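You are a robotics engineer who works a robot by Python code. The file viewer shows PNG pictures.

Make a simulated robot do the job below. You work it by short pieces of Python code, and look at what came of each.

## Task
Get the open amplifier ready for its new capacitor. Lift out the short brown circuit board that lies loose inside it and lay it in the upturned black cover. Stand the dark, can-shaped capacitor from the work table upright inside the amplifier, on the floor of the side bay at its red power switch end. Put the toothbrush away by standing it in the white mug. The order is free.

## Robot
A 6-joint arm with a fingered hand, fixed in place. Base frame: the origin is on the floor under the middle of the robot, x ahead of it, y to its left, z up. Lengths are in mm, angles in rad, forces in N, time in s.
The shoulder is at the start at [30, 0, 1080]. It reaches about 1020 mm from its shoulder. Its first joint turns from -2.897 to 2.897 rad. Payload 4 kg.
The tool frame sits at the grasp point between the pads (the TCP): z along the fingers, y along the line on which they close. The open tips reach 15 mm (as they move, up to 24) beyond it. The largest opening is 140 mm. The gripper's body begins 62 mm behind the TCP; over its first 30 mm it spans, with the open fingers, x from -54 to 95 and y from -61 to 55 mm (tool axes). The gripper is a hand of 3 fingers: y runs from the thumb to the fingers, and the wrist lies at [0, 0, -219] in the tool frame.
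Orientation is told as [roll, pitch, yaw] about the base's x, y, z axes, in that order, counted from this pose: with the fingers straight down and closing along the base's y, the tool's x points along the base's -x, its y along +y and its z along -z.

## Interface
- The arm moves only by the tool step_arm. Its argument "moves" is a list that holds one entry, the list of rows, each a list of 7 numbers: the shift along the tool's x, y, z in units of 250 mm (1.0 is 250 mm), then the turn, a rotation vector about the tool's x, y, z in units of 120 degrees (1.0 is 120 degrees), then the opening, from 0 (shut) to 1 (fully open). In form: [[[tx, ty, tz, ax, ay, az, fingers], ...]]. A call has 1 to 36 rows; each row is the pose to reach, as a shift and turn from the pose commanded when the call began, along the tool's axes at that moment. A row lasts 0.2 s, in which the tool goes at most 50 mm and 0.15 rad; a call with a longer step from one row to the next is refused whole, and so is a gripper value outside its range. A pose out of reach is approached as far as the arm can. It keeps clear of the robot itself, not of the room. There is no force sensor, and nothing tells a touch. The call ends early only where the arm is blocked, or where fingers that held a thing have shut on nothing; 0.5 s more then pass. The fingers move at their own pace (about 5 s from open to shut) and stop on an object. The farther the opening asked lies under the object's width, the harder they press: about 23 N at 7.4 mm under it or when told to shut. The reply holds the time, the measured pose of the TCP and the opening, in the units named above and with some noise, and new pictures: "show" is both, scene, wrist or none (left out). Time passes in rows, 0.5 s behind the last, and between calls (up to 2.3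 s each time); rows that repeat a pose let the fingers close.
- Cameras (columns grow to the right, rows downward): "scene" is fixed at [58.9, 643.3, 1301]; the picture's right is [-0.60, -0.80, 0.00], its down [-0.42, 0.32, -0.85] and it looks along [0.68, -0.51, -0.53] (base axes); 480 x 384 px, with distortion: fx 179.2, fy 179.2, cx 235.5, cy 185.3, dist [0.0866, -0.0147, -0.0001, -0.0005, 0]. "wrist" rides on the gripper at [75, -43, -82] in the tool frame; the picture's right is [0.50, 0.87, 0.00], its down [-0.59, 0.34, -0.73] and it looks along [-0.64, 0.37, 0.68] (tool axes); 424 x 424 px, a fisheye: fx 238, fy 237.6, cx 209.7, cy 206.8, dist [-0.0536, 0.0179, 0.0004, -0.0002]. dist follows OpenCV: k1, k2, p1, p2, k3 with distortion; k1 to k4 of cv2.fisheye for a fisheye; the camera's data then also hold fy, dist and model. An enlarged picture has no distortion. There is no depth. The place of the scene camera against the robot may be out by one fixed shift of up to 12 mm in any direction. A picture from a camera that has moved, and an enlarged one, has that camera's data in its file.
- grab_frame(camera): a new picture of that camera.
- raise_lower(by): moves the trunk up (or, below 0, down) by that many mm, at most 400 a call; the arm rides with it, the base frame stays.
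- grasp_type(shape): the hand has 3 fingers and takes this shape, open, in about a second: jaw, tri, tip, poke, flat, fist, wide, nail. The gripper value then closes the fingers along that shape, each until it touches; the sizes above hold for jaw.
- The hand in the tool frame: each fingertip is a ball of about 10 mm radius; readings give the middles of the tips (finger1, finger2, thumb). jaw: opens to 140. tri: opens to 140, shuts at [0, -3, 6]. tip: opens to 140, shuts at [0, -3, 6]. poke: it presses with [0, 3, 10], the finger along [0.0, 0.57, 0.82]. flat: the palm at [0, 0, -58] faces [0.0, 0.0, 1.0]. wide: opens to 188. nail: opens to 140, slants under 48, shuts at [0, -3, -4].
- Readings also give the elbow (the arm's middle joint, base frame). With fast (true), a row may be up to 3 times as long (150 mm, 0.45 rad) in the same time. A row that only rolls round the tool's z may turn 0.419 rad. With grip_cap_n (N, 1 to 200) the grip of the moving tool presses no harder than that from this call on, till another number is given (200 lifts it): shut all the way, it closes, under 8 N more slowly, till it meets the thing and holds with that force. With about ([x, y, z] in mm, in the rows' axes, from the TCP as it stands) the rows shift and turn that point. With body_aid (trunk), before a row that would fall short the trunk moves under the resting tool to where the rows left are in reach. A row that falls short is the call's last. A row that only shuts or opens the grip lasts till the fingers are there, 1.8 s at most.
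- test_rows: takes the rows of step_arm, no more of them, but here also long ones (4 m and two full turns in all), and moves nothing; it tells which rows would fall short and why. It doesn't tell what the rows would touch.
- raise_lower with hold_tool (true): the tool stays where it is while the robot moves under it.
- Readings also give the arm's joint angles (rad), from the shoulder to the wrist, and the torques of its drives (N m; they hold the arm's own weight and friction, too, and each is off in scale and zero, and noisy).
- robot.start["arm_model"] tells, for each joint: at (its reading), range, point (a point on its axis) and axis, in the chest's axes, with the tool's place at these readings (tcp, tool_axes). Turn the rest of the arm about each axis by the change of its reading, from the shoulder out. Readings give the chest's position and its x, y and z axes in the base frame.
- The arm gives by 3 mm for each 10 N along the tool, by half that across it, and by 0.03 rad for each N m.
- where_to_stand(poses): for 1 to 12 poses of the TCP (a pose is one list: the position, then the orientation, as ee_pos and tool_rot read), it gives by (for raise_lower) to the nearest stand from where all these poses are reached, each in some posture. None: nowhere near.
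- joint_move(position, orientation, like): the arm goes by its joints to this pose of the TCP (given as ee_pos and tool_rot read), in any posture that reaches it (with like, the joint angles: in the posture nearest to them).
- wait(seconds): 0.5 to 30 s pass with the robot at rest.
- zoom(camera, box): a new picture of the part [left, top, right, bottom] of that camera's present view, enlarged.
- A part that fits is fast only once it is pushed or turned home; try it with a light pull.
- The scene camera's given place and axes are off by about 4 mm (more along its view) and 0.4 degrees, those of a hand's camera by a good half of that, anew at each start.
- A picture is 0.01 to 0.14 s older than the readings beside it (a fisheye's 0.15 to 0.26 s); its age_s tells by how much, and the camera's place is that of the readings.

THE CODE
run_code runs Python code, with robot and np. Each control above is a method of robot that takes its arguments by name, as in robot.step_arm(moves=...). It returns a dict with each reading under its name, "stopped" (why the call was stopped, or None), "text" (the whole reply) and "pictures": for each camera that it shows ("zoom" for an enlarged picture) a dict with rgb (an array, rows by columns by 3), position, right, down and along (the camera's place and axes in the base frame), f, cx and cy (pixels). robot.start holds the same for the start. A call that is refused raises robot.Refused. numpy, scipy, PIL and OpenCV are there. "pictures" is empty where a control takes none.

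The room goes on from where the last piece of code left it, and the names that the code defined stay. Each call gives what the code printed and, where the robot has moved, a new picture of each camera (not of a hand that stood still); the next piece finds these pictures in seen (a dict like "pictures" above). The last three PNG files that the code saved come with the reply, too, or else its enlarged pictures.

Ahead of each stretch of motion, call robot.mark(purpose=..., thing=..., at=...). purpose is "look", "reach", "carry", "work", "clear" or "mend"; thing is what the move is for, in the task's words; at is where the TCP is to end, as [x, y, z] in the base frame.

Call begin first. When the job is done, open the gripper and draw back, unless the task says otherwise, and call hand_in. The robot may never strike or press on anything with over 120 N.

Request:
begin()

```text
The code runs in /workdir/runs/start0.
time: 0.0
ee_pos: [320.4, 100.1, 1113.3]
tool_rot: [0.002, 0.001, -0.001]
grip_width: 140.0
shape: jaw
fingertips: [[70.4, 39.5, 6.1], [-69.4, 40.4, 6.0], [-0.1, -79.5, 5.5]]
joint angles: [-0.33, -0.323, 0.0, 1.852, 0.002, 1.571, -1.241]
joint torques: [-0.76, -4.47, 0.58, -10.41, -0.04, 0.15, 0.01]
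elbow: [-78.6, -37.1, 1423.4]
trunk travel left (down, up): [-80.0, 510.0]
chest position: [0.2, 0.3, 1079.6]
chest axes: [[1.0, -0.0002, -0.0001], [0.0002, 1.0, -0.0001], [0.0001, 0.0001, 1.0]]
at 0 s; pictures: scene, wrist
```

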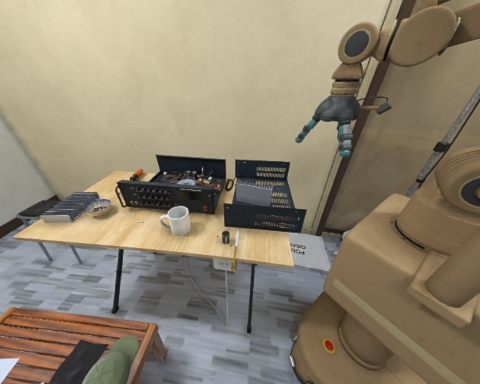

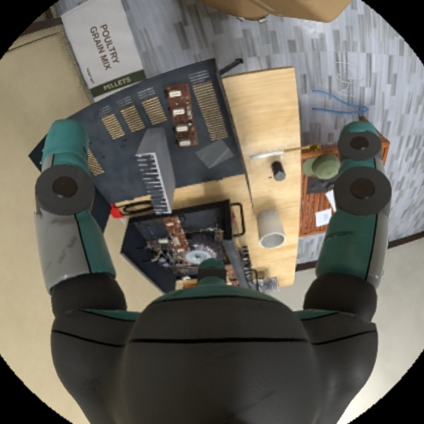

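```python
import json
from PIL import Image
s=robot.start
for k,v in s.items():
    if k not in('pictures',): print(k, v)
for c,p in s['pictures'].items():
    print(c,{k:v for k,v in p.items() if k!='rgb'})
def save(p,name,scale=1):
    im=Image.fromarray(np.asarray(p['rgb']).astype(np.uint8))
    if scale!=1: im=im.resize((int(im.width*scale),int(im.height*scale)),Image.LANCZOS)
    im.save(name)
Z={}
def zoom(cam,box,name=None,scale=1):
    r=robot.zoom(camera=cam,box=box)
    p=r['pictures']['zoom']
    if name: Z[name]=p; save(p,name+'.png',scale)
    return p
p=zoom('scene',[100,130,320,300],'s0',2)
print({k:v for k,v in p.items() if k!='rgb'},p['rgb'].shape)
p=zoom('wrist',[100,170,260,330],'w0',2)
p=zoom('wrist',[90,40,310,260],'w1',2)
```

```text
stopped None
text time: 0.0
ee_pos: [320.4, 100.1, 1113.3]
tool_rot: [0.002, 0.001, -0.001]
grip_width: 140.0
shape: jaw
fingertips: [[70.4, 39.5, 6.1], [-69.4, 40.4, 6.0], [-0.1, -79.5, 5.5]]
joint angles: [-0.33, -0.323, 0.0, 1.852, 0.002, 1.571, -1.241]
joint torques: [-0.76, -4.47, 0.58, -10.41, -0.04, 0.15, 0.01]
elbow: [-78.6, -37.1, 1423.4]
trunk travel left (down, up): [-80.0, 510.0]
chest position: [0.2, 0.3, 1079.6]
chest axes: [[1.0, -0.0002, -0.0001], [0.0002, 1.0, -0.0001], [0.0001, 0.0001, 1.0]]
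time 0.0
ee_pos [320.4, 100.1, 1113.3]
tool_rot [0.002, 0.001, -0.001]
grip_width 140.0
shape jaw
fingertips [[70.4, 39.5, 6.1], [-69.4, 40.4, 6.0], [-0.1, -79.5, 5.5]]
joint angles [-0.33, -0.323, 0.0, 1.852, 0.002, 1.571, -1.241]
joint torques [-0.76, -4.47, 0.58, -10.41, -0.04, 0.15, 0.01]
elbow [-78.6, -37.1, 1423.4]
trunk travel left (down, up) [-80.0, 510.0]
chest position [0.2, 0.3, 1079.6]
chest axes [[1.0, -0.0002, -0.0001], [0.0002, 1.0, -0.0001], [0.0001, 0.0001, 1.0]]
arm_model {'at': [-0.33057, -0.32271, 0.0, 1.85162, 0.00105, 1.56992, -1.24058], 'range': [[-2.86234, 2.86234], [-0.90757, 1.46608], [0.0, 0.0], [0.48869, 2.9147], [-2.86234, 2.86234], [-2.00713, 2.00713], [-3.00197, 3.00197]], 'point': [[29.9, -0.1, -165.4], [29.9, -0.1, 0.2], [-2.8, -11.3, 103.8], [-79.3, -37.6, 345.4], [226.1, 67.2, 252.4], [320.6, 99.7, 252.4], [320.7, 99.8, 187.4]], 'axis': [[0.0001, 0.0001, -1.0], [0.0, 0.0, 0.0], [0.0, 0.0, 0.0], [0.0, 0.0, 0.0], [0.9458, 0.3247, 0.0001], [-0.3247, 0.9458, 0.0011], [0.0005, 0.0013, -1.0]], 'slides': [False, False, False, False, False, False, False], 'tcp': [320.7, 100.0, 33.3], 'tool_axes': [[-1.0, -0.0005, -0.0005], [-0.0005, 1.0, 0.0013], [0.0005, 0.0013, -1.0]]}
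scene {'position': array([  58.9,  643.3, 1301. ]), 'right': array([-0.6028, -0.7979,  0.    ]), 'down': array([-0.4233,  0.3198, -0.8476]), 'along': array([ 0.6764, -0.5109, -0.5306]), 'f': 179.2, 'cx': 235.5, 'cy': 185.3, 'fy': 179.2, 'dist': array([ 0.0866, -0.0147, -0.0001, -0.0005,  0.    ]), 'model': 'radial', 'age_s': 0.069}
wrist {'position': array([ 246.3,   56.2, 1195. ]), 'right': array([-0.4997,  0.8662,  0.0032]), 'down': array([0.5884, 0.3368, 0.735 ]), 'along': array([ 0.6357,  0.3691, -0.678 ]), 'f': 238.0, 'cx': 209.7, 'cy': 206.8, 'fy': 237.6, 'dist': array([-0.0536,  0.0179,  0.0004, -0.0002]), 'model': 'fisheye', 'age_s': 0.166}
{'position': array([  58.9,  643.3, 1301. ]), 'right': array([-0.6028, -0.7979,  0.    ]), 'down': array([-0.4233,  0.3198, -0.8476]), 'along': array([ 0.6764, -0.5109, -0.5306]), 'f': 404.4, 'cx': 292.8, 'cy': 128.4, 'age_s': 0.069} (384, 480, 3)
at 0 s; pictures: s0.png, w0.png, w1.png
```

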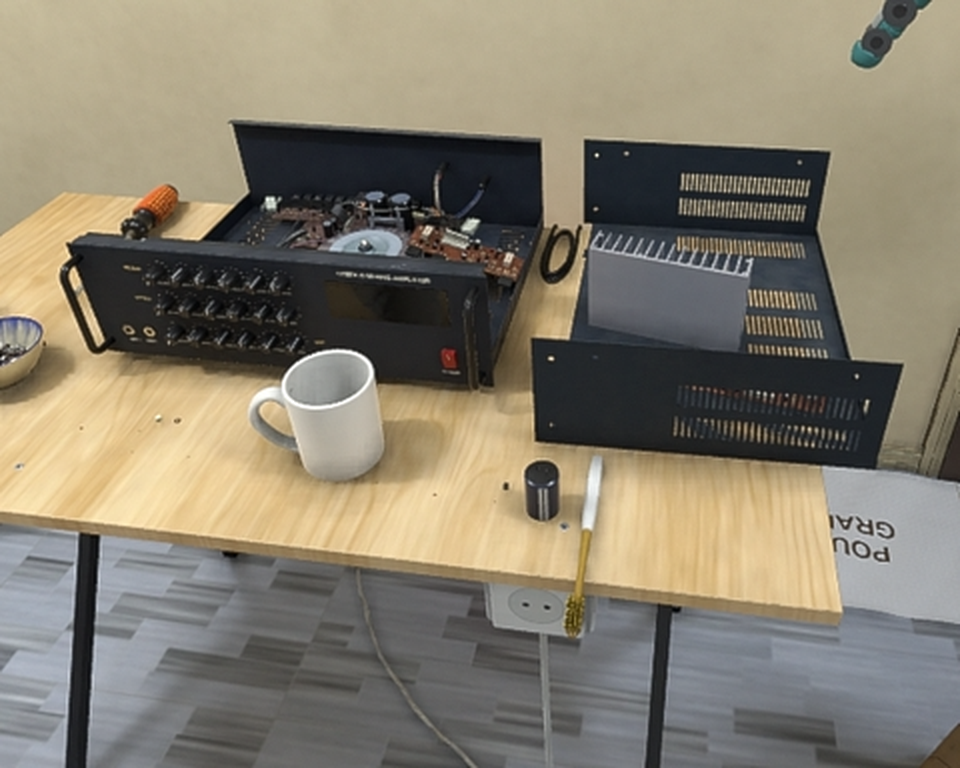

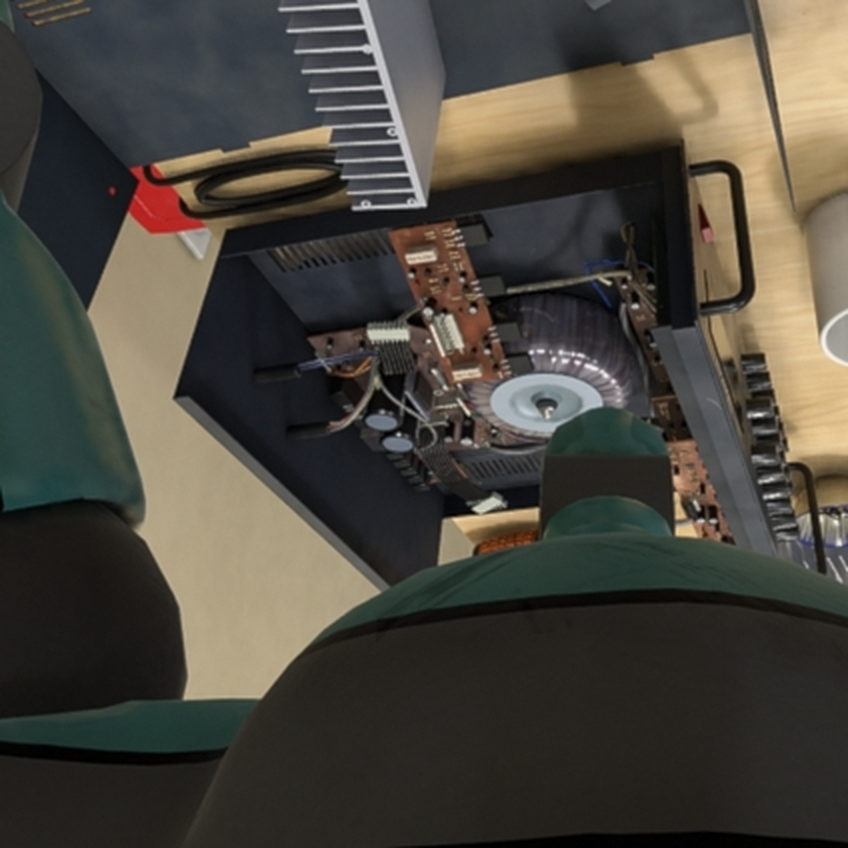

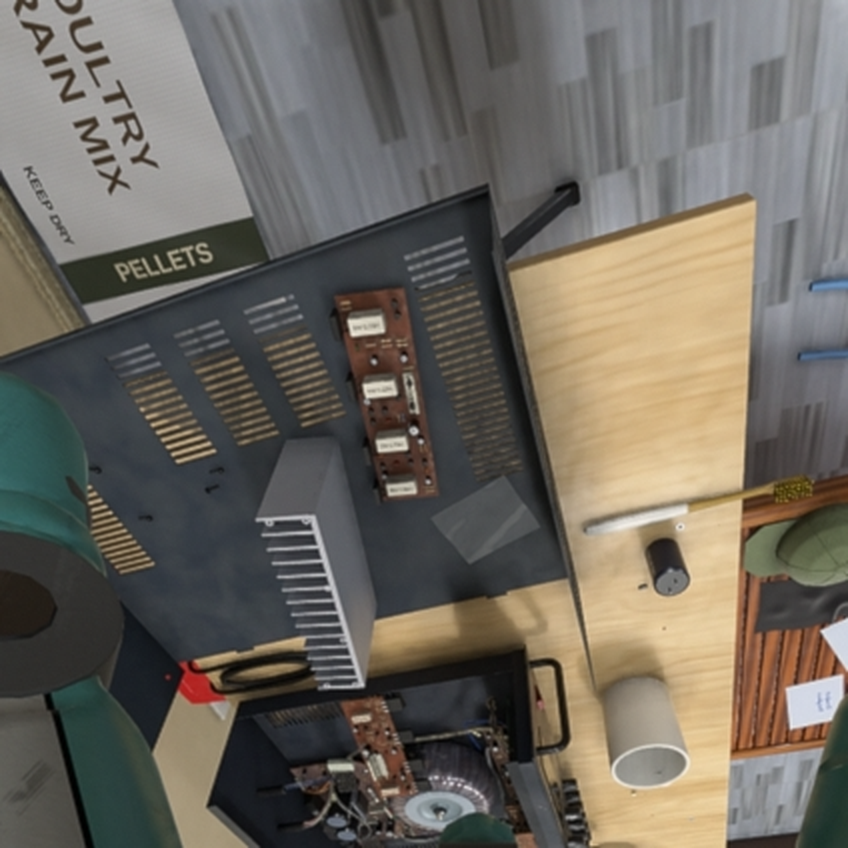

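```python
p=zoom('scene',[165,150,245,214],'s1',2.2)
p=zoom('wrist',[145,195,225,275],'w2',2.2)
p=zoom('scene',[195,215,275,279],'s2',2.2)
```

```text
at 0 s; pictures: s1.png, w2.png, s2.png
```

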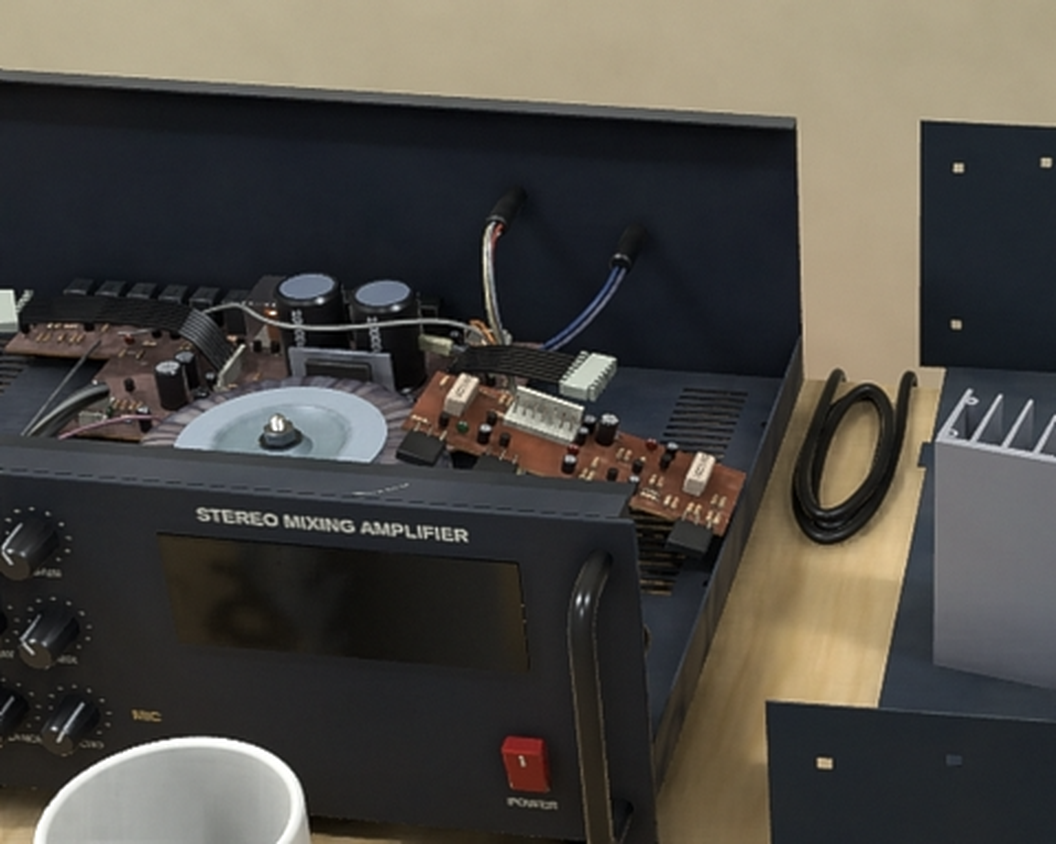

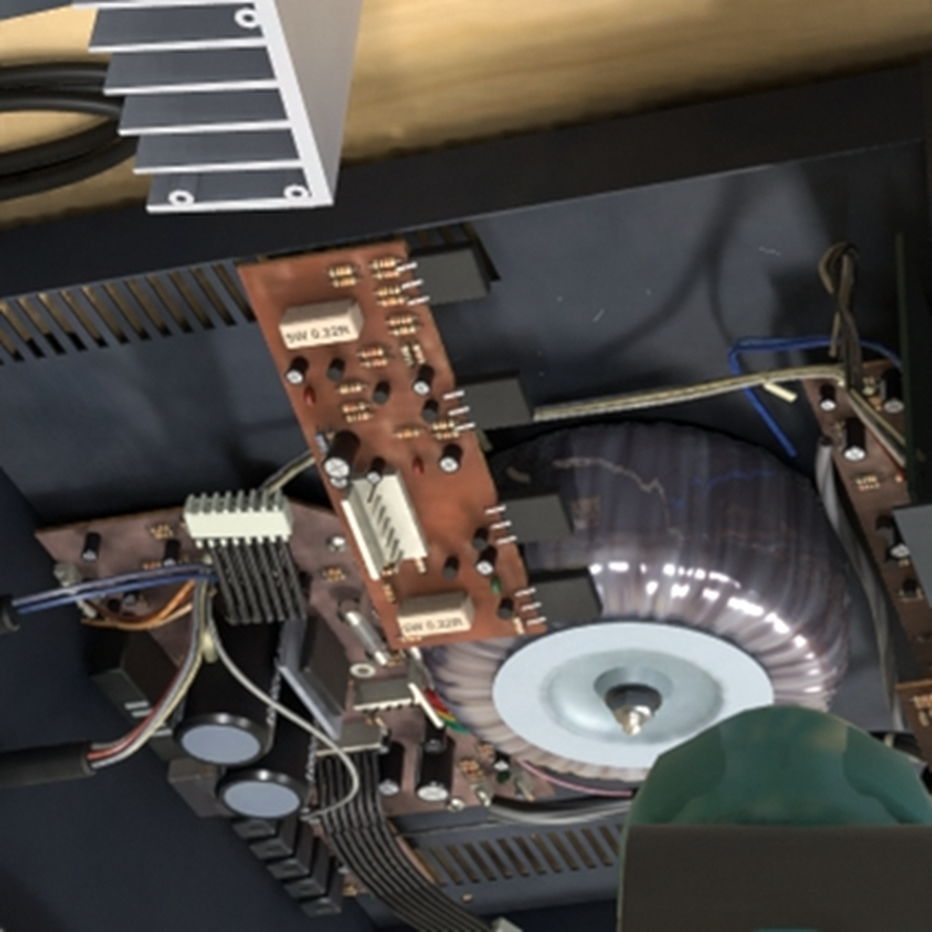

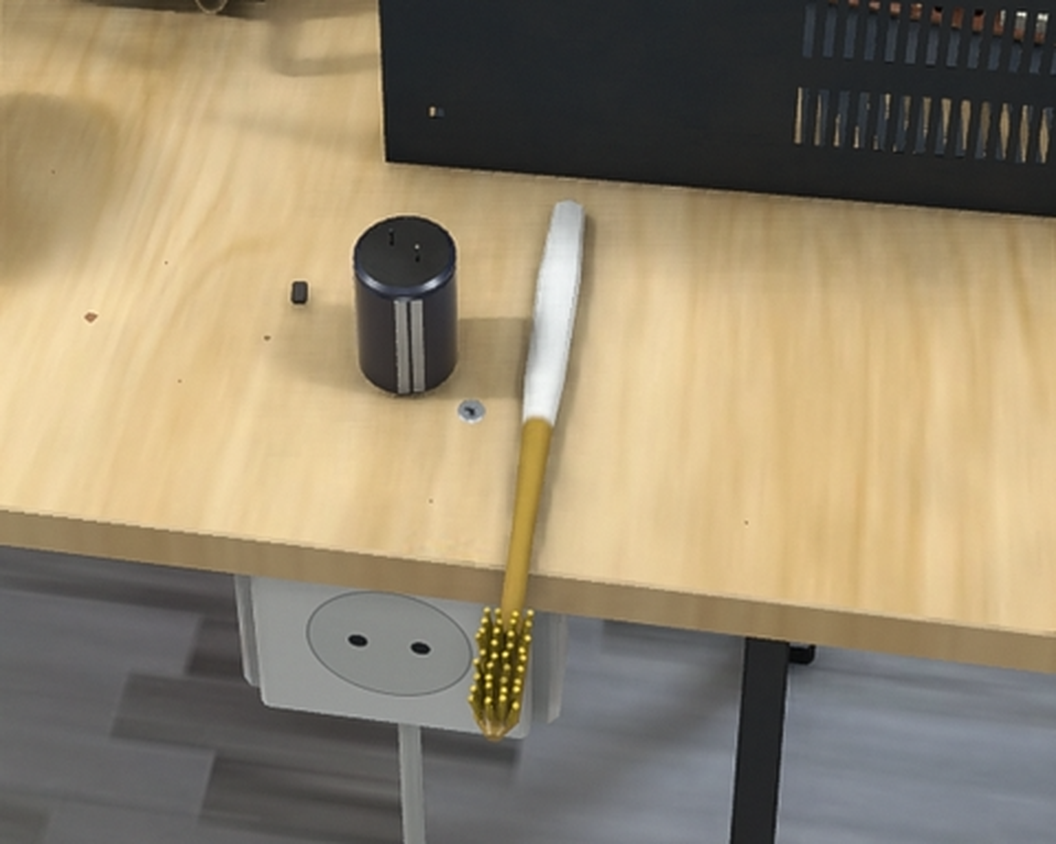

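```python
p=zoom('wrist',[240,120,325,205],'w3',2.2)
p=zoom('wrist',[225,190,305,270],'w4',2.2)
p=zoom('scene',[140,185,220,249],'s3',2.2)
```

```text
at 0 s; pictures: w3.png, w4.png, s3.png
```

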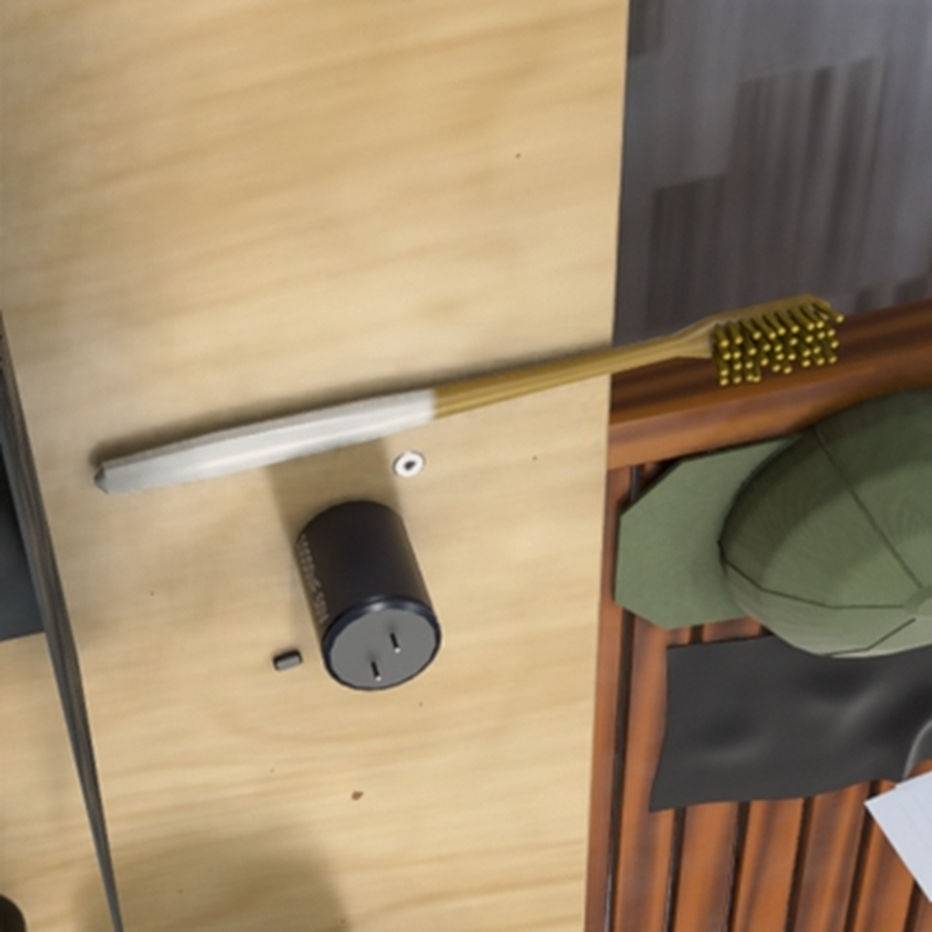

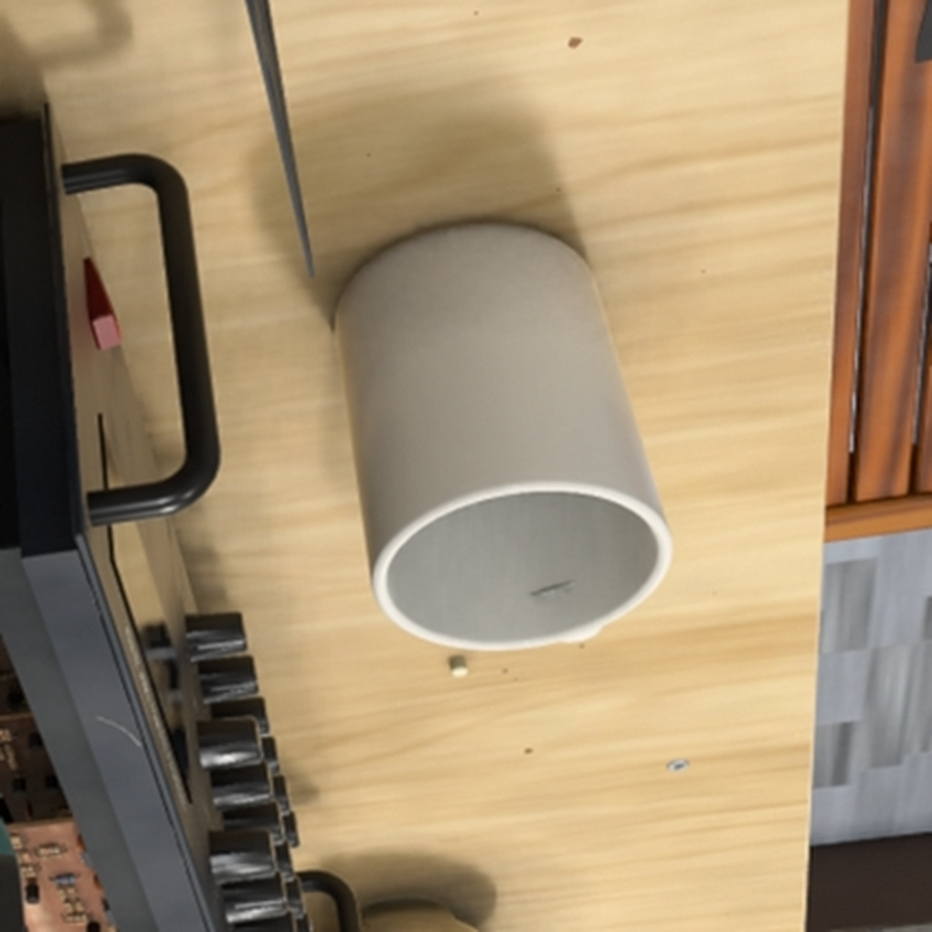

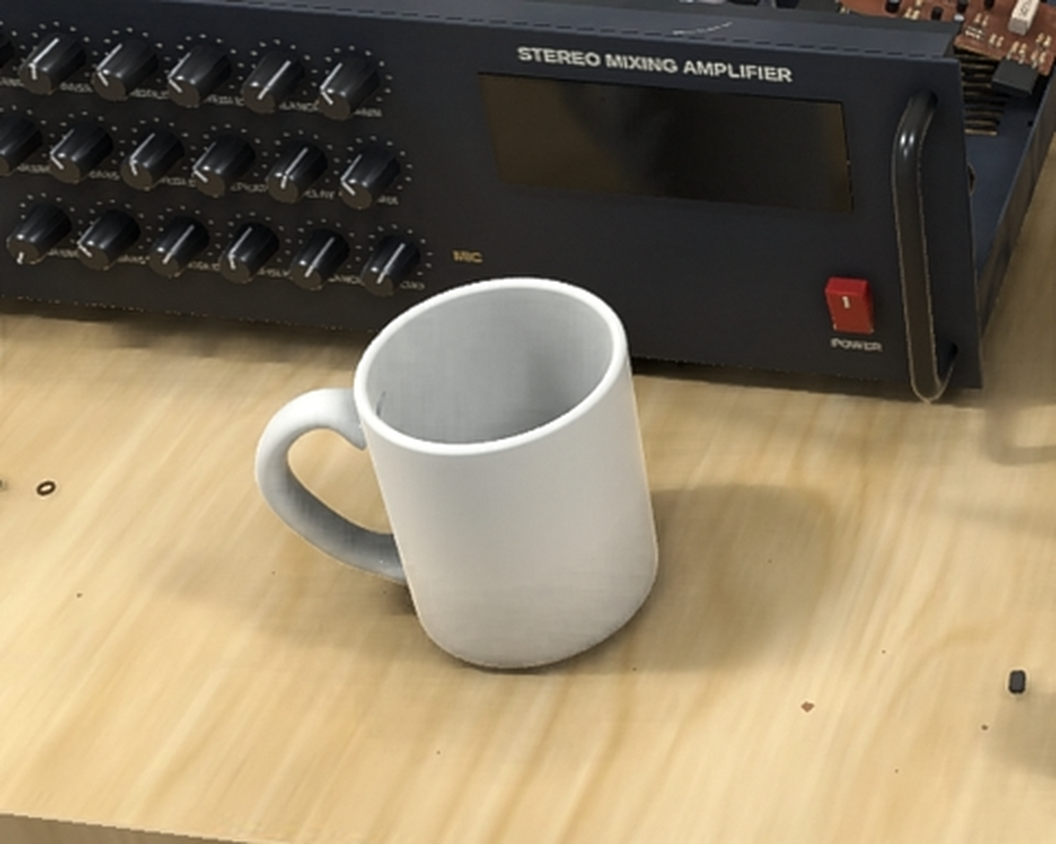

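```python
SC={'s0':2,'w0':2,'w1':2}
def ray(name,u,v):
    p=Z[name]; sc=SC.get(name,2.2)
    u=(u+.5)/sc-.5; v=(v+.5)/sc-.5
    d=np.array(p['along'])+np.array(p['right'])*(u-p['cx'])/p['f']+np.array(p['down'])*(v-p['cy'])/p['f']
    return np.array(p['position'],float),d/np.linalg.norm(d)
def tri(*obs):
    A=np.zeros((3,3));b=np.zeros(3);R=[ray(*o) for o in obs]
    for o,d in R:
        M=np.eye(3)-np.outer(d,d);A+=M;b+=M@o
    x=np.linalg.solve(A,b)
    return x.round(1),[round(float(np.linalg.norm(np.cross(x-o,d))),1) for o,d in R]
def onz(name,u,v,z):
    o,d=ray(name,u,v); return (o+d*(z-o[2])/d[2]).round(1)
def proj(name,X):
    p=Z[name]; sc=SC.get(name,2.2); d=np.array(X,float)-p['position']
    w=d@p['along']; return np.array([((d@p['right'])/w*p['f']+p['cx']+.5)*sc-.5,((d@p['down'])/w*p['f']+p['cy']+.5)*sc-.5])
for k in ['w2','w3','s1','s2']: print(k,{a:b for a,b in Z[k].items() if a!='rgb'})
pts={
'washer':[('s2',471,411),('w3',408,464)],
'speck':[('s2',91,317),('w3',357,795)],
'speck2':[('s2',746,522),('w3',518,156)],
'speck3':[('s2',431,500),('w3',535,458)],
'chip':[('s2',299,291),('w3',287,660)],
'cap_top':[('s2',405,251),('w3',382,648)],
'pin1':[('s2',392,231),('w3',377,679)],
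'pin2':[('s2',416,246),('w3',396,649)],
'tb_end':[('s2',569,202),('w3',97,478)],
'tb_join':[('s2',538,420),('w3',435,405)],
'tb_tip':[('s2',494,739),('w3',840,316)],
'mugrim':[('s3',491,364),('w4',521,566)],
'b_A':[('s1',745,474),('w2',238,265)],
'b_B':[('s1',724,537),('w2',403,240)],
'b_C':[('s1',438,371),('w2',392,650)],
'b_D':[('s1',403,424),('w2',545,632)],
'res1':[('s1',700,470),('w2',320,333)],
'res2':[('s1',461,391),('w2',436,625)],
'bolt':[('s1',278,420),('w2',633,722)],
'cap1':[('s1',308,286),('w2',260,797)],
'cap2':[('s1',383,293),('w2',220,744)],
'bcap':[('s1',609,419),('w2',337,466)],
'switch':[('s1',524,741),('w4',107,335)],
}
P={}
for k,o in pts.items():
    P[k],e=tri(*o); print(k,P[k],e)
```

```text
w2 {'position': array([ 246.3,   56.2, 1195. ]), 'right': array([-0.4997,  0.8662,  0.0032]), 'down': array([0.5884, 0.3368, 0.735 ]), 'along': array([ 0.6357,  0.3691, -0.678 ]), 'f': 1186.9, 'cx': 344.1, 'cy': 60.8, 'age_s': 0.166}
w3 {'position': array([ 246.3,   56.2, 1195. ]), 'right': array([-0.4997,  0.8662,  0.0032]), 'down': array([0.5884, 0.3368, 0.735 ]), 'along': array([ 0.6357,  0.3691, -0.678 ]), 'f': 965.7, 'cx': -123.9, 'cy': 422.2, 'age_s': 0.166}
s1 {'position': array([  58.9,  643.3, 1301. ]), 'right': array([-0.6028, -0.7979,  0.    ]), 'down': array([-0.4233,  0.3198, -0.8476]), 'along': array([ 0.6764, -0.5109, -0.5306]), 'f': 1078.8, 'cx': 420.9, 'cy': 211.6, 'age_s': 0.069}
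s2 {'position': array([  58.9,  643.3, 1301. ]), 'right': array([-0.6028, -0.7979,  0.    ]), 'down': array([-0.4233,  0.3198, -0.8476]), 'along': array([ 0.6764, -0.5109, -0.5306]), 'f': 1081.9, 'cx': 242.7, 'cy': -173.9, 'age_s': 0.069}
washer [441.7 374.9 731.1] [3.2, 3.2]
speck [540.4 447.  730.1] [4.0, 4.0]
speck2 [364.4 336.  732.1] [2.6, 2.6]
speck3 [423.5 402.  731.3] [3.0, 3.0]
chip [508.9 391.5 732.3] [4.1, 4.1]
cap_top [468.8 378.1 776. ] [3.5, 3.5]
pin1 [473.6 379.6 781.6] [3.0, 3.0]
pin2 [464.3 377.2 781.4] [3.4, 3.4]
tb_end [484.3 304.6 736.6] [4.5, 4.5]
tb_join [422.8 364.2 737.3] [3.5, 3.5]
tb_tip [353.6 432.3 735.3] [1.6, 1.6]
mugrim [638.  492.2 821.7] [4.6, 4.6]
b_A [764.8 200.4 769.5] [7.5, 7.5]
b_B [732.3 232.4 769.8] [6.2, 6.2]
b_C [859.1 289.4 806.2] [7.4, 7.4]
b_D [826.1 321.4 808.2] [7.3, 7.3]
res1 [762.4 223.9 782.8] [6.4, 6.4]
res2 [833.7 291.9 810.1] [6.7, 6.7]
bolt [851.1 362.6 812.6] [7.6, 7.6]
cap1 [975.7 294.9 797.2] [8.7, 8.7]
cap2 [949.  271.3 797.9] [8.3, 8.3]
bcap [796.9 244.8 796.8] [7.4, 7.4]
switch [647.7 367.9 786.6] [5.3, 5.3]
at 0 s; pictures: none, as the robot has not moved
```

```python
p=zoom('scene',[280,60,400,170],'s4',2.2)
p=zoom('scene',[210,150,320,240],'s5',2.2)
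p=zoom('wrist',[80,70,250,240],'w5',2.2)
```

```text
at 0 s; pictures: s4.png, s5.png, w5.png
```

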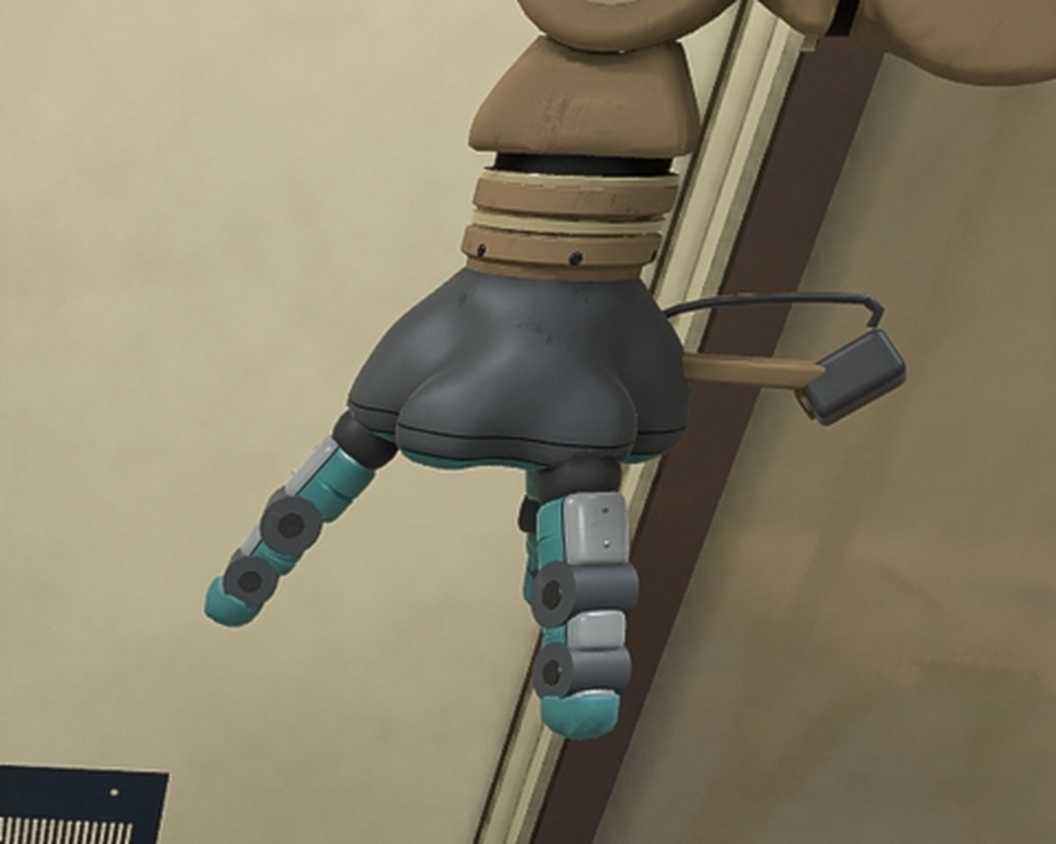

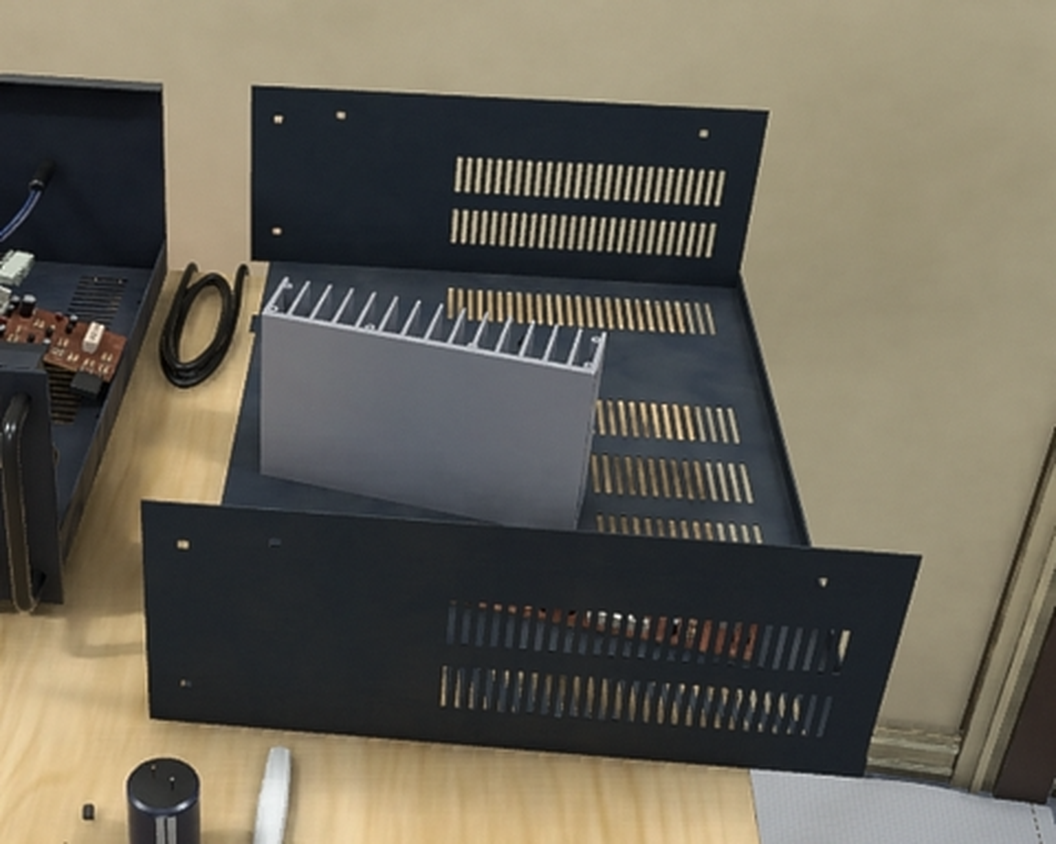

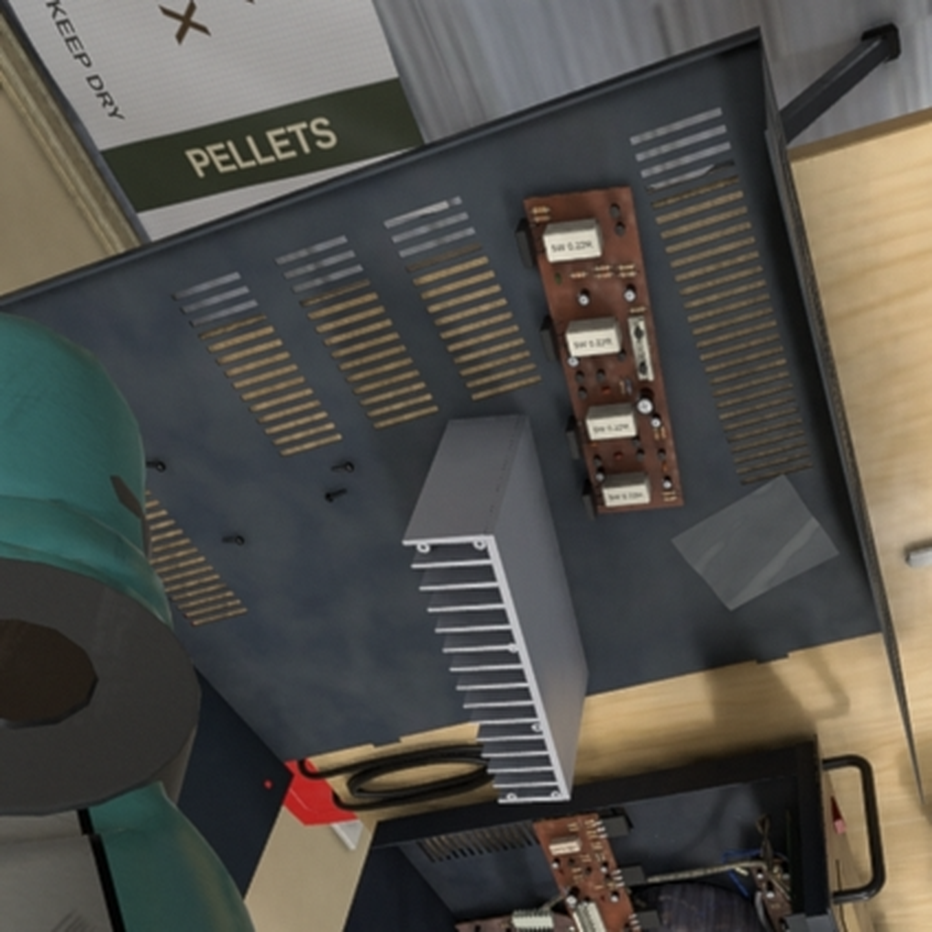

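```python
from scipy.optimize import least_squares
from scipy.spatial.transform import Rotation as Rot
print(proj('s4',[389.8,140.5,1107.3]),proj('s4',[250,139.6,1107.2]),proj('s4',[245.4,57.1,1195.3]))
pts.update({
'hs_a':[('s5',599,374),('w5',493,540)],
'hs_b':[('s5',605,334),('w5',404,542)],
'hs_c':[('s5',262,316),('w5',569,799)],
'hs_d':[('s5',287,278),('w5',499,802)],
'cov_nl_top':[('s5',142,501),('w4',312,277)],
'cov_nl_bot':[('s5',151,718),('w5',882,632)],
'cov_hole':[('s5',277,231),('w5',268,784)],
'amp_bk_top':[('s1',796,118),('w0',176,398)],
'amp_fr_bot':[('s3',982,388),('w4',47,104)],
'scratch':[('s3',731,24),('w4',97,718)],
})
KNOWN=[('s4',228,603,[389.8,140.5,1107.3],2.5),('s4',580,712,[250,139.6,1107.2],2.5)]
Z0={k:dict(v) for k,v in Z.items()}
GROUP={}  # picture name -> wrist station index
def grp(n): return GROUP.get(n,0)
def camfix(n,x):
    p=dict(Z0[n]); Rm=np.array([p['right'],p['down'],p['along']]).T
    if n[0]=='s':
        dp=x[0:3]; R2=Rm@Rot.from_rotvec(x[3:6]).as_matrix()
    else:
        g=12+6*grp(n)
        dp=Rm@x[6:9]+x[g:g+3]; R2=Rm@Rot.from_rotvec(x[9:12]+x[g+3:g+6]).as_matrix()
    p['position']=np.array(p['position'])+dp; p['right'],p['down'],p['along']=R2.T
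    return p
def pr(p,n,X):
    sc=SC.get(n,2.2); d=np.array(X,float)-p['position']; w=d@p['along']
    return np.array([((d@p['right'])/w*p['f']+p['cx']+.5)*sc-.5,((d@p['down'])/w*p['f']+p['cy']+.5)*sc-.5]),w
TABLE={'speck':0.3,'speck2':0,'speck3':0,'washer':1,'cov_nl_bot':0.5}
XC=np.zeros(18)
def bundle(verbose=True):
    global XC
    ng=max([0]+list(GROUP.values()))+1; nc=12+6*ng
    keys=list(pts); X0=np.array([tri(*pts[k])[0] for k in keys])
    sig=np.array([7,7,7,.005,.005,.005,2,2,2,.003,.003,.003]+[.3,.3,.3,.0012,.0012,.0012]*ng)
    names={o[0] for k in keys for o in pts[k]}|{o[0] for o in KNOWN}
    def res(x,det=False):
        C={n:camfix(n,x) for n in names}; X=x[nc+1:].reshape(-1,3); r=list(x[:nc]/sig); D={}
        for k,Xk in zip(keys,X):
            for n,u,v in pts[k]:
                e=(pr(C[n],n,Xk)[0]-[u,v]); r+=list(e/2.); D.setdefault(k,[]).append(round(float(np.linalg.norm(e)),1))
            if k in TABLE: r.append((Xk[2]-x[nc]-TABLE[k])/.5)
        for n,u,v,Xk,s_ in KNOWN:
            q,w=pr(C[n],n,Xk); r+=list((q-[u,v])*w/(C[n]['f']*SC.get(n,2.2))/s_)
        return D if det else np.array(r)
    sol=least_squares(res,np.r_[np.zeros(nc),731,X0.ravel()],loss='soft_l1',f_scale=1.5,x_scale=np.r_[sig,1,np.ones(X0.size)])
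    x=sol.x; XC=x[:nc]; D=res(x,True)
    for n in Z0: Z[n]=camfix(n,x)
    for k,Xk in zip(keys,x[nc+1:].reshape(-1,3)):
        P[k]=Xk.round(1)
        if verbose: print(k,P[k],D[k])
    print('cam',x[:12].round(4),'table',x[nc])
np.set_printoptions(suppress=True,linewidth=150)
bundle()
```

```text
[230.43268544 625.98451022] [573.22137529 733.75621658] [789.9302765  436.37234718]
washer [439.6 375.5 727.4] [0.9, 0.7]
speck [537.5 447.1 727. ] [0.5, 0.5]
speck2 [362.9 336.9 726.8] [1.0, 0.8]
speck3 [421.7 402.7 726.9] [1.1, 1.0]
chip [506.5 391.9 728.7] [0.7, 0.7]
cap_top [466.6 378.8 772.3] [0.8, 0.7]
pin1 [471.5 380.3 778. ] [1.3, 1.2]
pin2 [462.1 377.9 777.7] [0.6, 0.5]
tb_end [482.4 305.2 731.9] [2.1, 1.7]
tb_join [420.9 364.9 733.1] [1.8, 1.6]
tb_tip [351.8 433.  731.4] [2.4, 2.4]
mugrim [633.3 491.5 819.8] [0.0, 0.0]
b_A [760.8 200.6 765.7] [2.0, 1.1]
b_B [728.7 232.7 766.5] [1.4, 0.8]
b_C [852.4 289.2 804.1] [0.2, 0.1]
b_D [819.8 321.2 805.9] [1.0, 0.7]
res1 [758.2 224.2 779.7] [1.6, 1.0]
res2 [827.5 291.7 808.1] [2.0, 1.2]
bolt [843.9 362.  810.5] [1.8, 1.2]
cap1 [966.2 294.5 795.8] [0.7, 0.5]
cap2 [940.3 271.1 796.3] [0.0, 0.0]
bcap [791.8 244.9 793.8] [1.1, 0.7]
switch [644.  368.  783.7] [0.4, 0.3]
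hs_a [507.4  91.2 835.5] [3.2, 2.9]
hs_b [531.3  59.3 832.4] [0.2, 0.2]
hs_c [651.3 187.1 831.6] [0.5, 0.6]
hs_d [671.9 154.4 832.8] [0.3, 0.3]
cov_nl_top [536.4 339.4 855.5] [1.5, 0.7]
cov_nl_bot [538.1 335.9 726.6] [3.9, 13.5]
cov_hole [827.6  37.8 752.4] [0.6, 0.6]
amp_bk_top [844.4 114.2 872. ] [0.8, 1.1]
amp_fr_bot [617.6 334.8 737.7] [0.9, 0.7]
scratch [679.9 382.1 874.5] [1.2, 0.9]
cam [ 5.615  -0.0443 -4.6356 -0.0096  0.0082 -0.0015  0.488  -1.8518 -0.7849 -0.0041 -0.0003 -0.0047] table 726.6091231964083
at 0 s; pictures: none, as the robot has not moved
```

```python
import cv2
from PIL import ImageDraw
def ortho(name,O,ex,ey,xr,yr,res=2.,grid=50,out=None,marks=()):
    O,ex,ey=map(lambda a:np.array(a,float),(O,ex,ey)); p=Z[name]
    xs=np.arange(xr[0],xr[1],1/res); ys=np.arange(yr[1],yr[0],-1/res)
    G=O+xs[None,:,None]*ex+ys[:,None,None]*ey-p['position']
    w=G@p['along']; u=(G@p['right'])/w*p['f']+p['cx']; v=(G@p['down'])/w*p['f']+p['cy']
    u[w<=0]=-9
    im=Image.fromarray(cv2.remap(np.asarray(p['rgb']).astype(np.uint8),u.astype(np.float32),v.astype(np.float32),cv2.INTER_CUBIC))
    d=ImageDraw.Draw(im,'RGBA')
    for x in np.arange(np.ceil(xr[0]/grid)*grid,xr[1],grid):
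        d.line([((x-xr[0])*res,0),((x-xr[0])*res,im.height)],fill=(0,255,255,70)); d.text(((x-xr[0])*res+2,2),str(int(x)),fill=(255,255,0))
    for y in np.arange(np.ceil(yr[0]/grid)*grid,yr[1],grid):
        d.line([(0,(yr[1]-y)*res),(im.width,(yr[1]-y)*res)],fill=(0,255,255,70)); d.text((2,(yr[1]-y)*res+2),str(int(y)),fill=(255,255,0))
    for x,y,r in marks:
        d.ellipse([(x-r-xr[0])*res,(yr[1]-y-r)*res,(x+r-xr[0])*res,(yr[1]-y+r)*res],outline=(0,255,0))
    if out: im.save(out)
    return im
ortho('w1',[0,0,728],[1,0,0],[0,1,0],(280,900),(-200,480),1.5,50,'o1.png')
A,B,C,D=[P['b_'+k] for k in 'ABCD']
bc=(A+B+C+D)/4; bl=(C+D-A-B); bl/=np.linalg.norm(bl); bw=(B+D-A-C); bw-=bl*(bw@bl); bw/=np.linalg.norm(bw); bn=np.cross(bl,bw)
print(bc,bl,bw,bn,np.linalg.norm(C-A),np.linalg.norm(B-A))
ortho('w2',bc,bl,bw,(-90,90),(-70,70),5,10,'o2.png')
print(tri(('s1',590,372),('w2',238,522)))
```

```text
[790.425 260.925 785.55 ] [0.68664542 0.66559882 0.29239745] [-0.70260365  0.71087276  0.03174963] [-0.18672487 -0.22724025  0.95576969] 133.09800900088626 45.403303844544105
(array([829.1, 232. , 794.1]), [0.1, 0.1])
at 0 s; pictures: o1.png, o2.png
```

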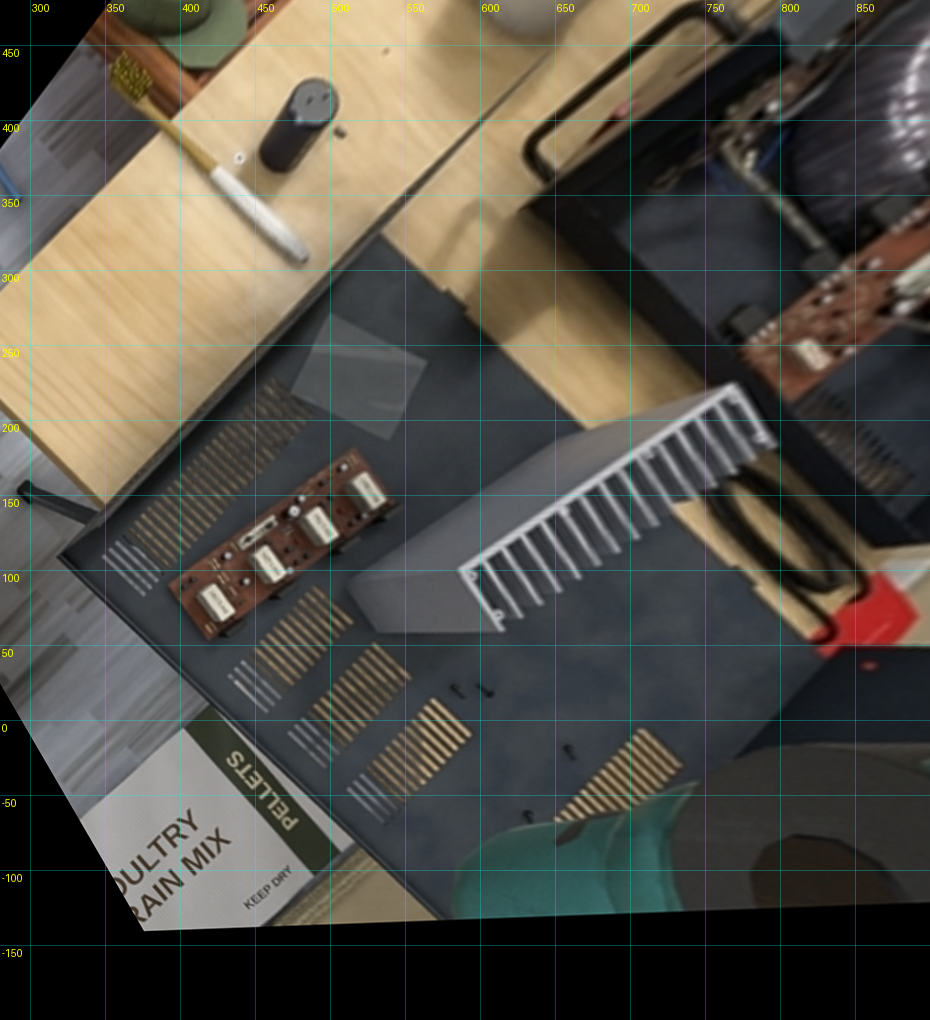

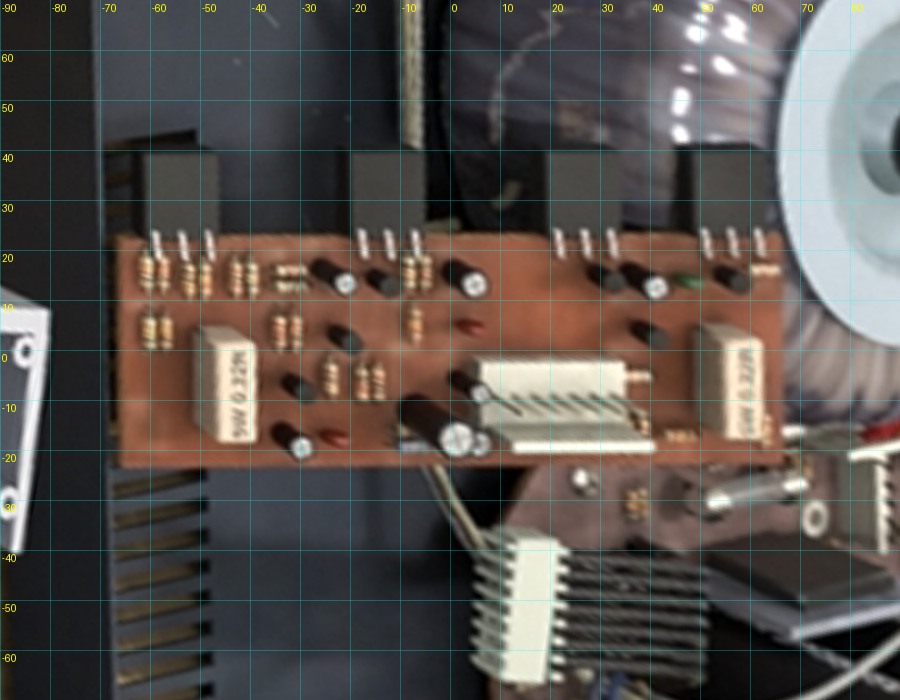

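```python
from scipy.spatial.transform import Slerp
R0=np.diag([-1.,1,-1])
def Rrpy(r): return Rot.from_euler('xyz',r).as_matrix()@R0
def rpy(R): return Rot.from_matrix(R@R0.T).as_euler('xyz')
def unit(v): v=np.array(v,float); return v/np.linalg.norm(v)
def Ryz(y,z):
    z=unit(z); y=np.array(y,float); y=unit(y-z*(y@z)); return np.array([np.cross(y,z),y,z]).T
CMD={'p':np.array([320.5,100.,1113.3]),'R':Rrpy([0.001,0,0]),'g':140.}
LAST={}
def rows_of(poses):
    out=[]
    for p,R,g in poses:
        t=CMD['R'].T@(np.array(p)-CMD['p'])/250; a=Rot.from_matrix(CMD['R'].T@R).as_rotvec()/np.radians(120)
        out.append([*map(float,t),*map(float,a),float(np.clip(g/140,0,1))])
    return out
def show(r):
    print({k:r.get(k) for k in('time','stopped','ee_pos','tool_rot','grip_width','fingertips','joint angles','joint torques')})
def run(poses,**kw):
    r=robot.step_arm(moves=[rows_of(poses)],**kw); LAST['r']=r
    p,R,g=poses[-1]; CMD.update(p=np.array(p,float),R=R,g=g)
    show(r); print('cmd',CMD['p'].round(1),rpy(R).round(3))
    if r['stopped']: print(r['text'])
    return r
def ease(n,a=.3):
    t=(np.arange(n)+.5)/n; v=np.minimum(1,np.minimum(t,1-t)/a); v=np.sin(v*np.pi/2); s=np.cumsum(v); return s/s[-1]
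def bez(C,s):
    C=[np.array(c,float) for c in C]
    while len(C)>1: C=[a*(1-s)+b*s for a,b in zip(C,C[1:])]
    return C[0]
def sm(s,a,b):
    x=np.clip((s-a)/(b-a),0,1)
    return x if (a<=0 and b>=1) else .5*x+.5*x*x*(3-2*x)
def curve(ctrl,R1,g1,n,rspan=(0,1),gspan=(0,1),frm=None,a=.3):
    p0,Ra,g0=frm or (CMD['p'],CMD['R'],CMD['g'])
    u=np.linspace(0,1,400); Q=np.array([bez([p0]+list(ctrl),x) for x in u]); L=np.r_[0,np.cumsum(np.linalg.norm(np.diff(Q,axis=0),axis=1))]+u*1e-6
    sl=Slerp([0,1],Rot.from_matrix([Ra,R1]))
    return [(np.array([np.interp(s*L[-1],L,Q[:,i]) for i in range(3)]),sl(sm(s,*rspan)).as_matrix(),g0+(g1-g0)*sm(s,*gspan)) for s in ease(n,a)]
def chk(poses):
    pp=[(CMD['p'],CMD['R'],0)]+list(poses)
    print('rows',len(poses),'max step',max(np.linalg.norm(a[0]-b[0]) for a,b in zip(pp,pp[1:])).round(1),max(Rot.from_matrix(a[1].T@b[1]).magnitude() for a,b in zip(pp,pp[1:])))
    t=robot.test_rows(moves=[rows_of(poses)]); print(t['text']); return t
Rg=Ryz(-bw,-bn)
pg=bc+5*bl-8*bw+6*bn
pa=pg+bn*85
ps=curve([[560,150,1100],pa+bn*110,pa],Rg,92,24)
print(pa,rpy(Rg)); t=chk(ps)
```

```text
[782.48709342 237.88714924 873.73303165] [-0.0332067   0.29673289 -2.37175744]
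rows 24 max step 30.1 0.1264698214414078
every row is in reach
fingertips at the last pose, as now bent (base frame): [[860.0, 258.0, 888.0], [764.0, 165.0, 847.0], [728.0, 296.0, 871.0]]
at 0 s; pictures: scene, wrist
```

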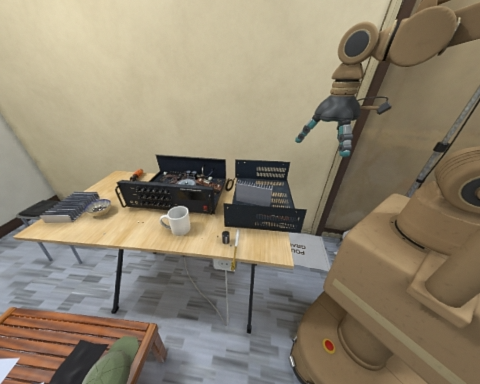

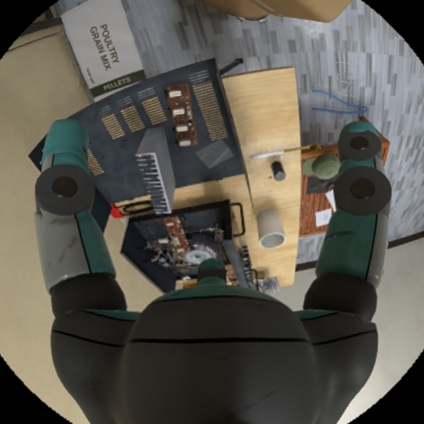

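```python
robot.mark(purpose='reach',thing='short brown circuit board',at=[float(x) for x in pg.round(0)])
r=run(ps)
def zoom(cam,box,name=None,scale=2.2,g=None):
    p=robot.zoom(camera=cam,box=box)['pictures']['zoom']
    Z0[name]=dict(p); SC[name]=scale
    if g is not None: GROUP[name]=g
    Z[name]=camfix(name,np.r_[XC,np.zeros(200)]); save(p,name+'.png',scale); return p
zoom('wrist',[60,0,360,300],'wa0',g=1)
zoom('wrist',[120,50,300,230],'wa1',g=1)
zoom('scene',[160,120,260,215],'sa0')
print({k:v for k,v in Z0['wa0'].items() if k!='rgb'});print({k:v for k,v in Z0['wa1'].items() if k!='rgb'})
```

```text
{'time': 5.2, 'stopped': None, 'ee_pos': [784.7, 236.6, 873.5], 'tool_rot': [-0.03, 0.295, -2.37], 'grip_width': 92.5, 'fingertips': [[49.0, 27.7, 5.6], [-49.2, 28.5, 4.6], [-0.3, -57.0, 6.1]], 'joint angles': [-0.258, 1.155, 0.0, 2.012, 0.175, 1.328, 1.033], 'joint torques': [-0.55, -30.69, 0.58, -10.0, 0.23, -0.23, -0.03]}
cmd [782.5 237.9 873.7] [-0.033  0.297 -2.372]
{'position': array([789.2, 299.5, 973.1]), 'right': array([ 0.9516, -0.2826,  0.121 ]), 'down': array([-0.3032, -0.7979,  0.521 ]), 'along': array([-0.0507, -0.5325, -0.8449]), 'f': 175.8, 'cx': 211.1, 'cy': 314.0, 'age_s': 0.179}
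{'position': array([789.2, 299.5, 973.1]), 'right': array([ 0.9516, -0.2826,  0.121 ]), 'down': array([-0.3032, -0.7979,  0.521 ]), 'along': array([-0.0507, -0.5325, -0.8449]), 'f': 430.3, 'cx': 211.1, 'cy': 374.5, 'age_s': 0.179}
at 5 s; pictures: scene, wrist, wa0.png, wa1.png, sa0.png
```

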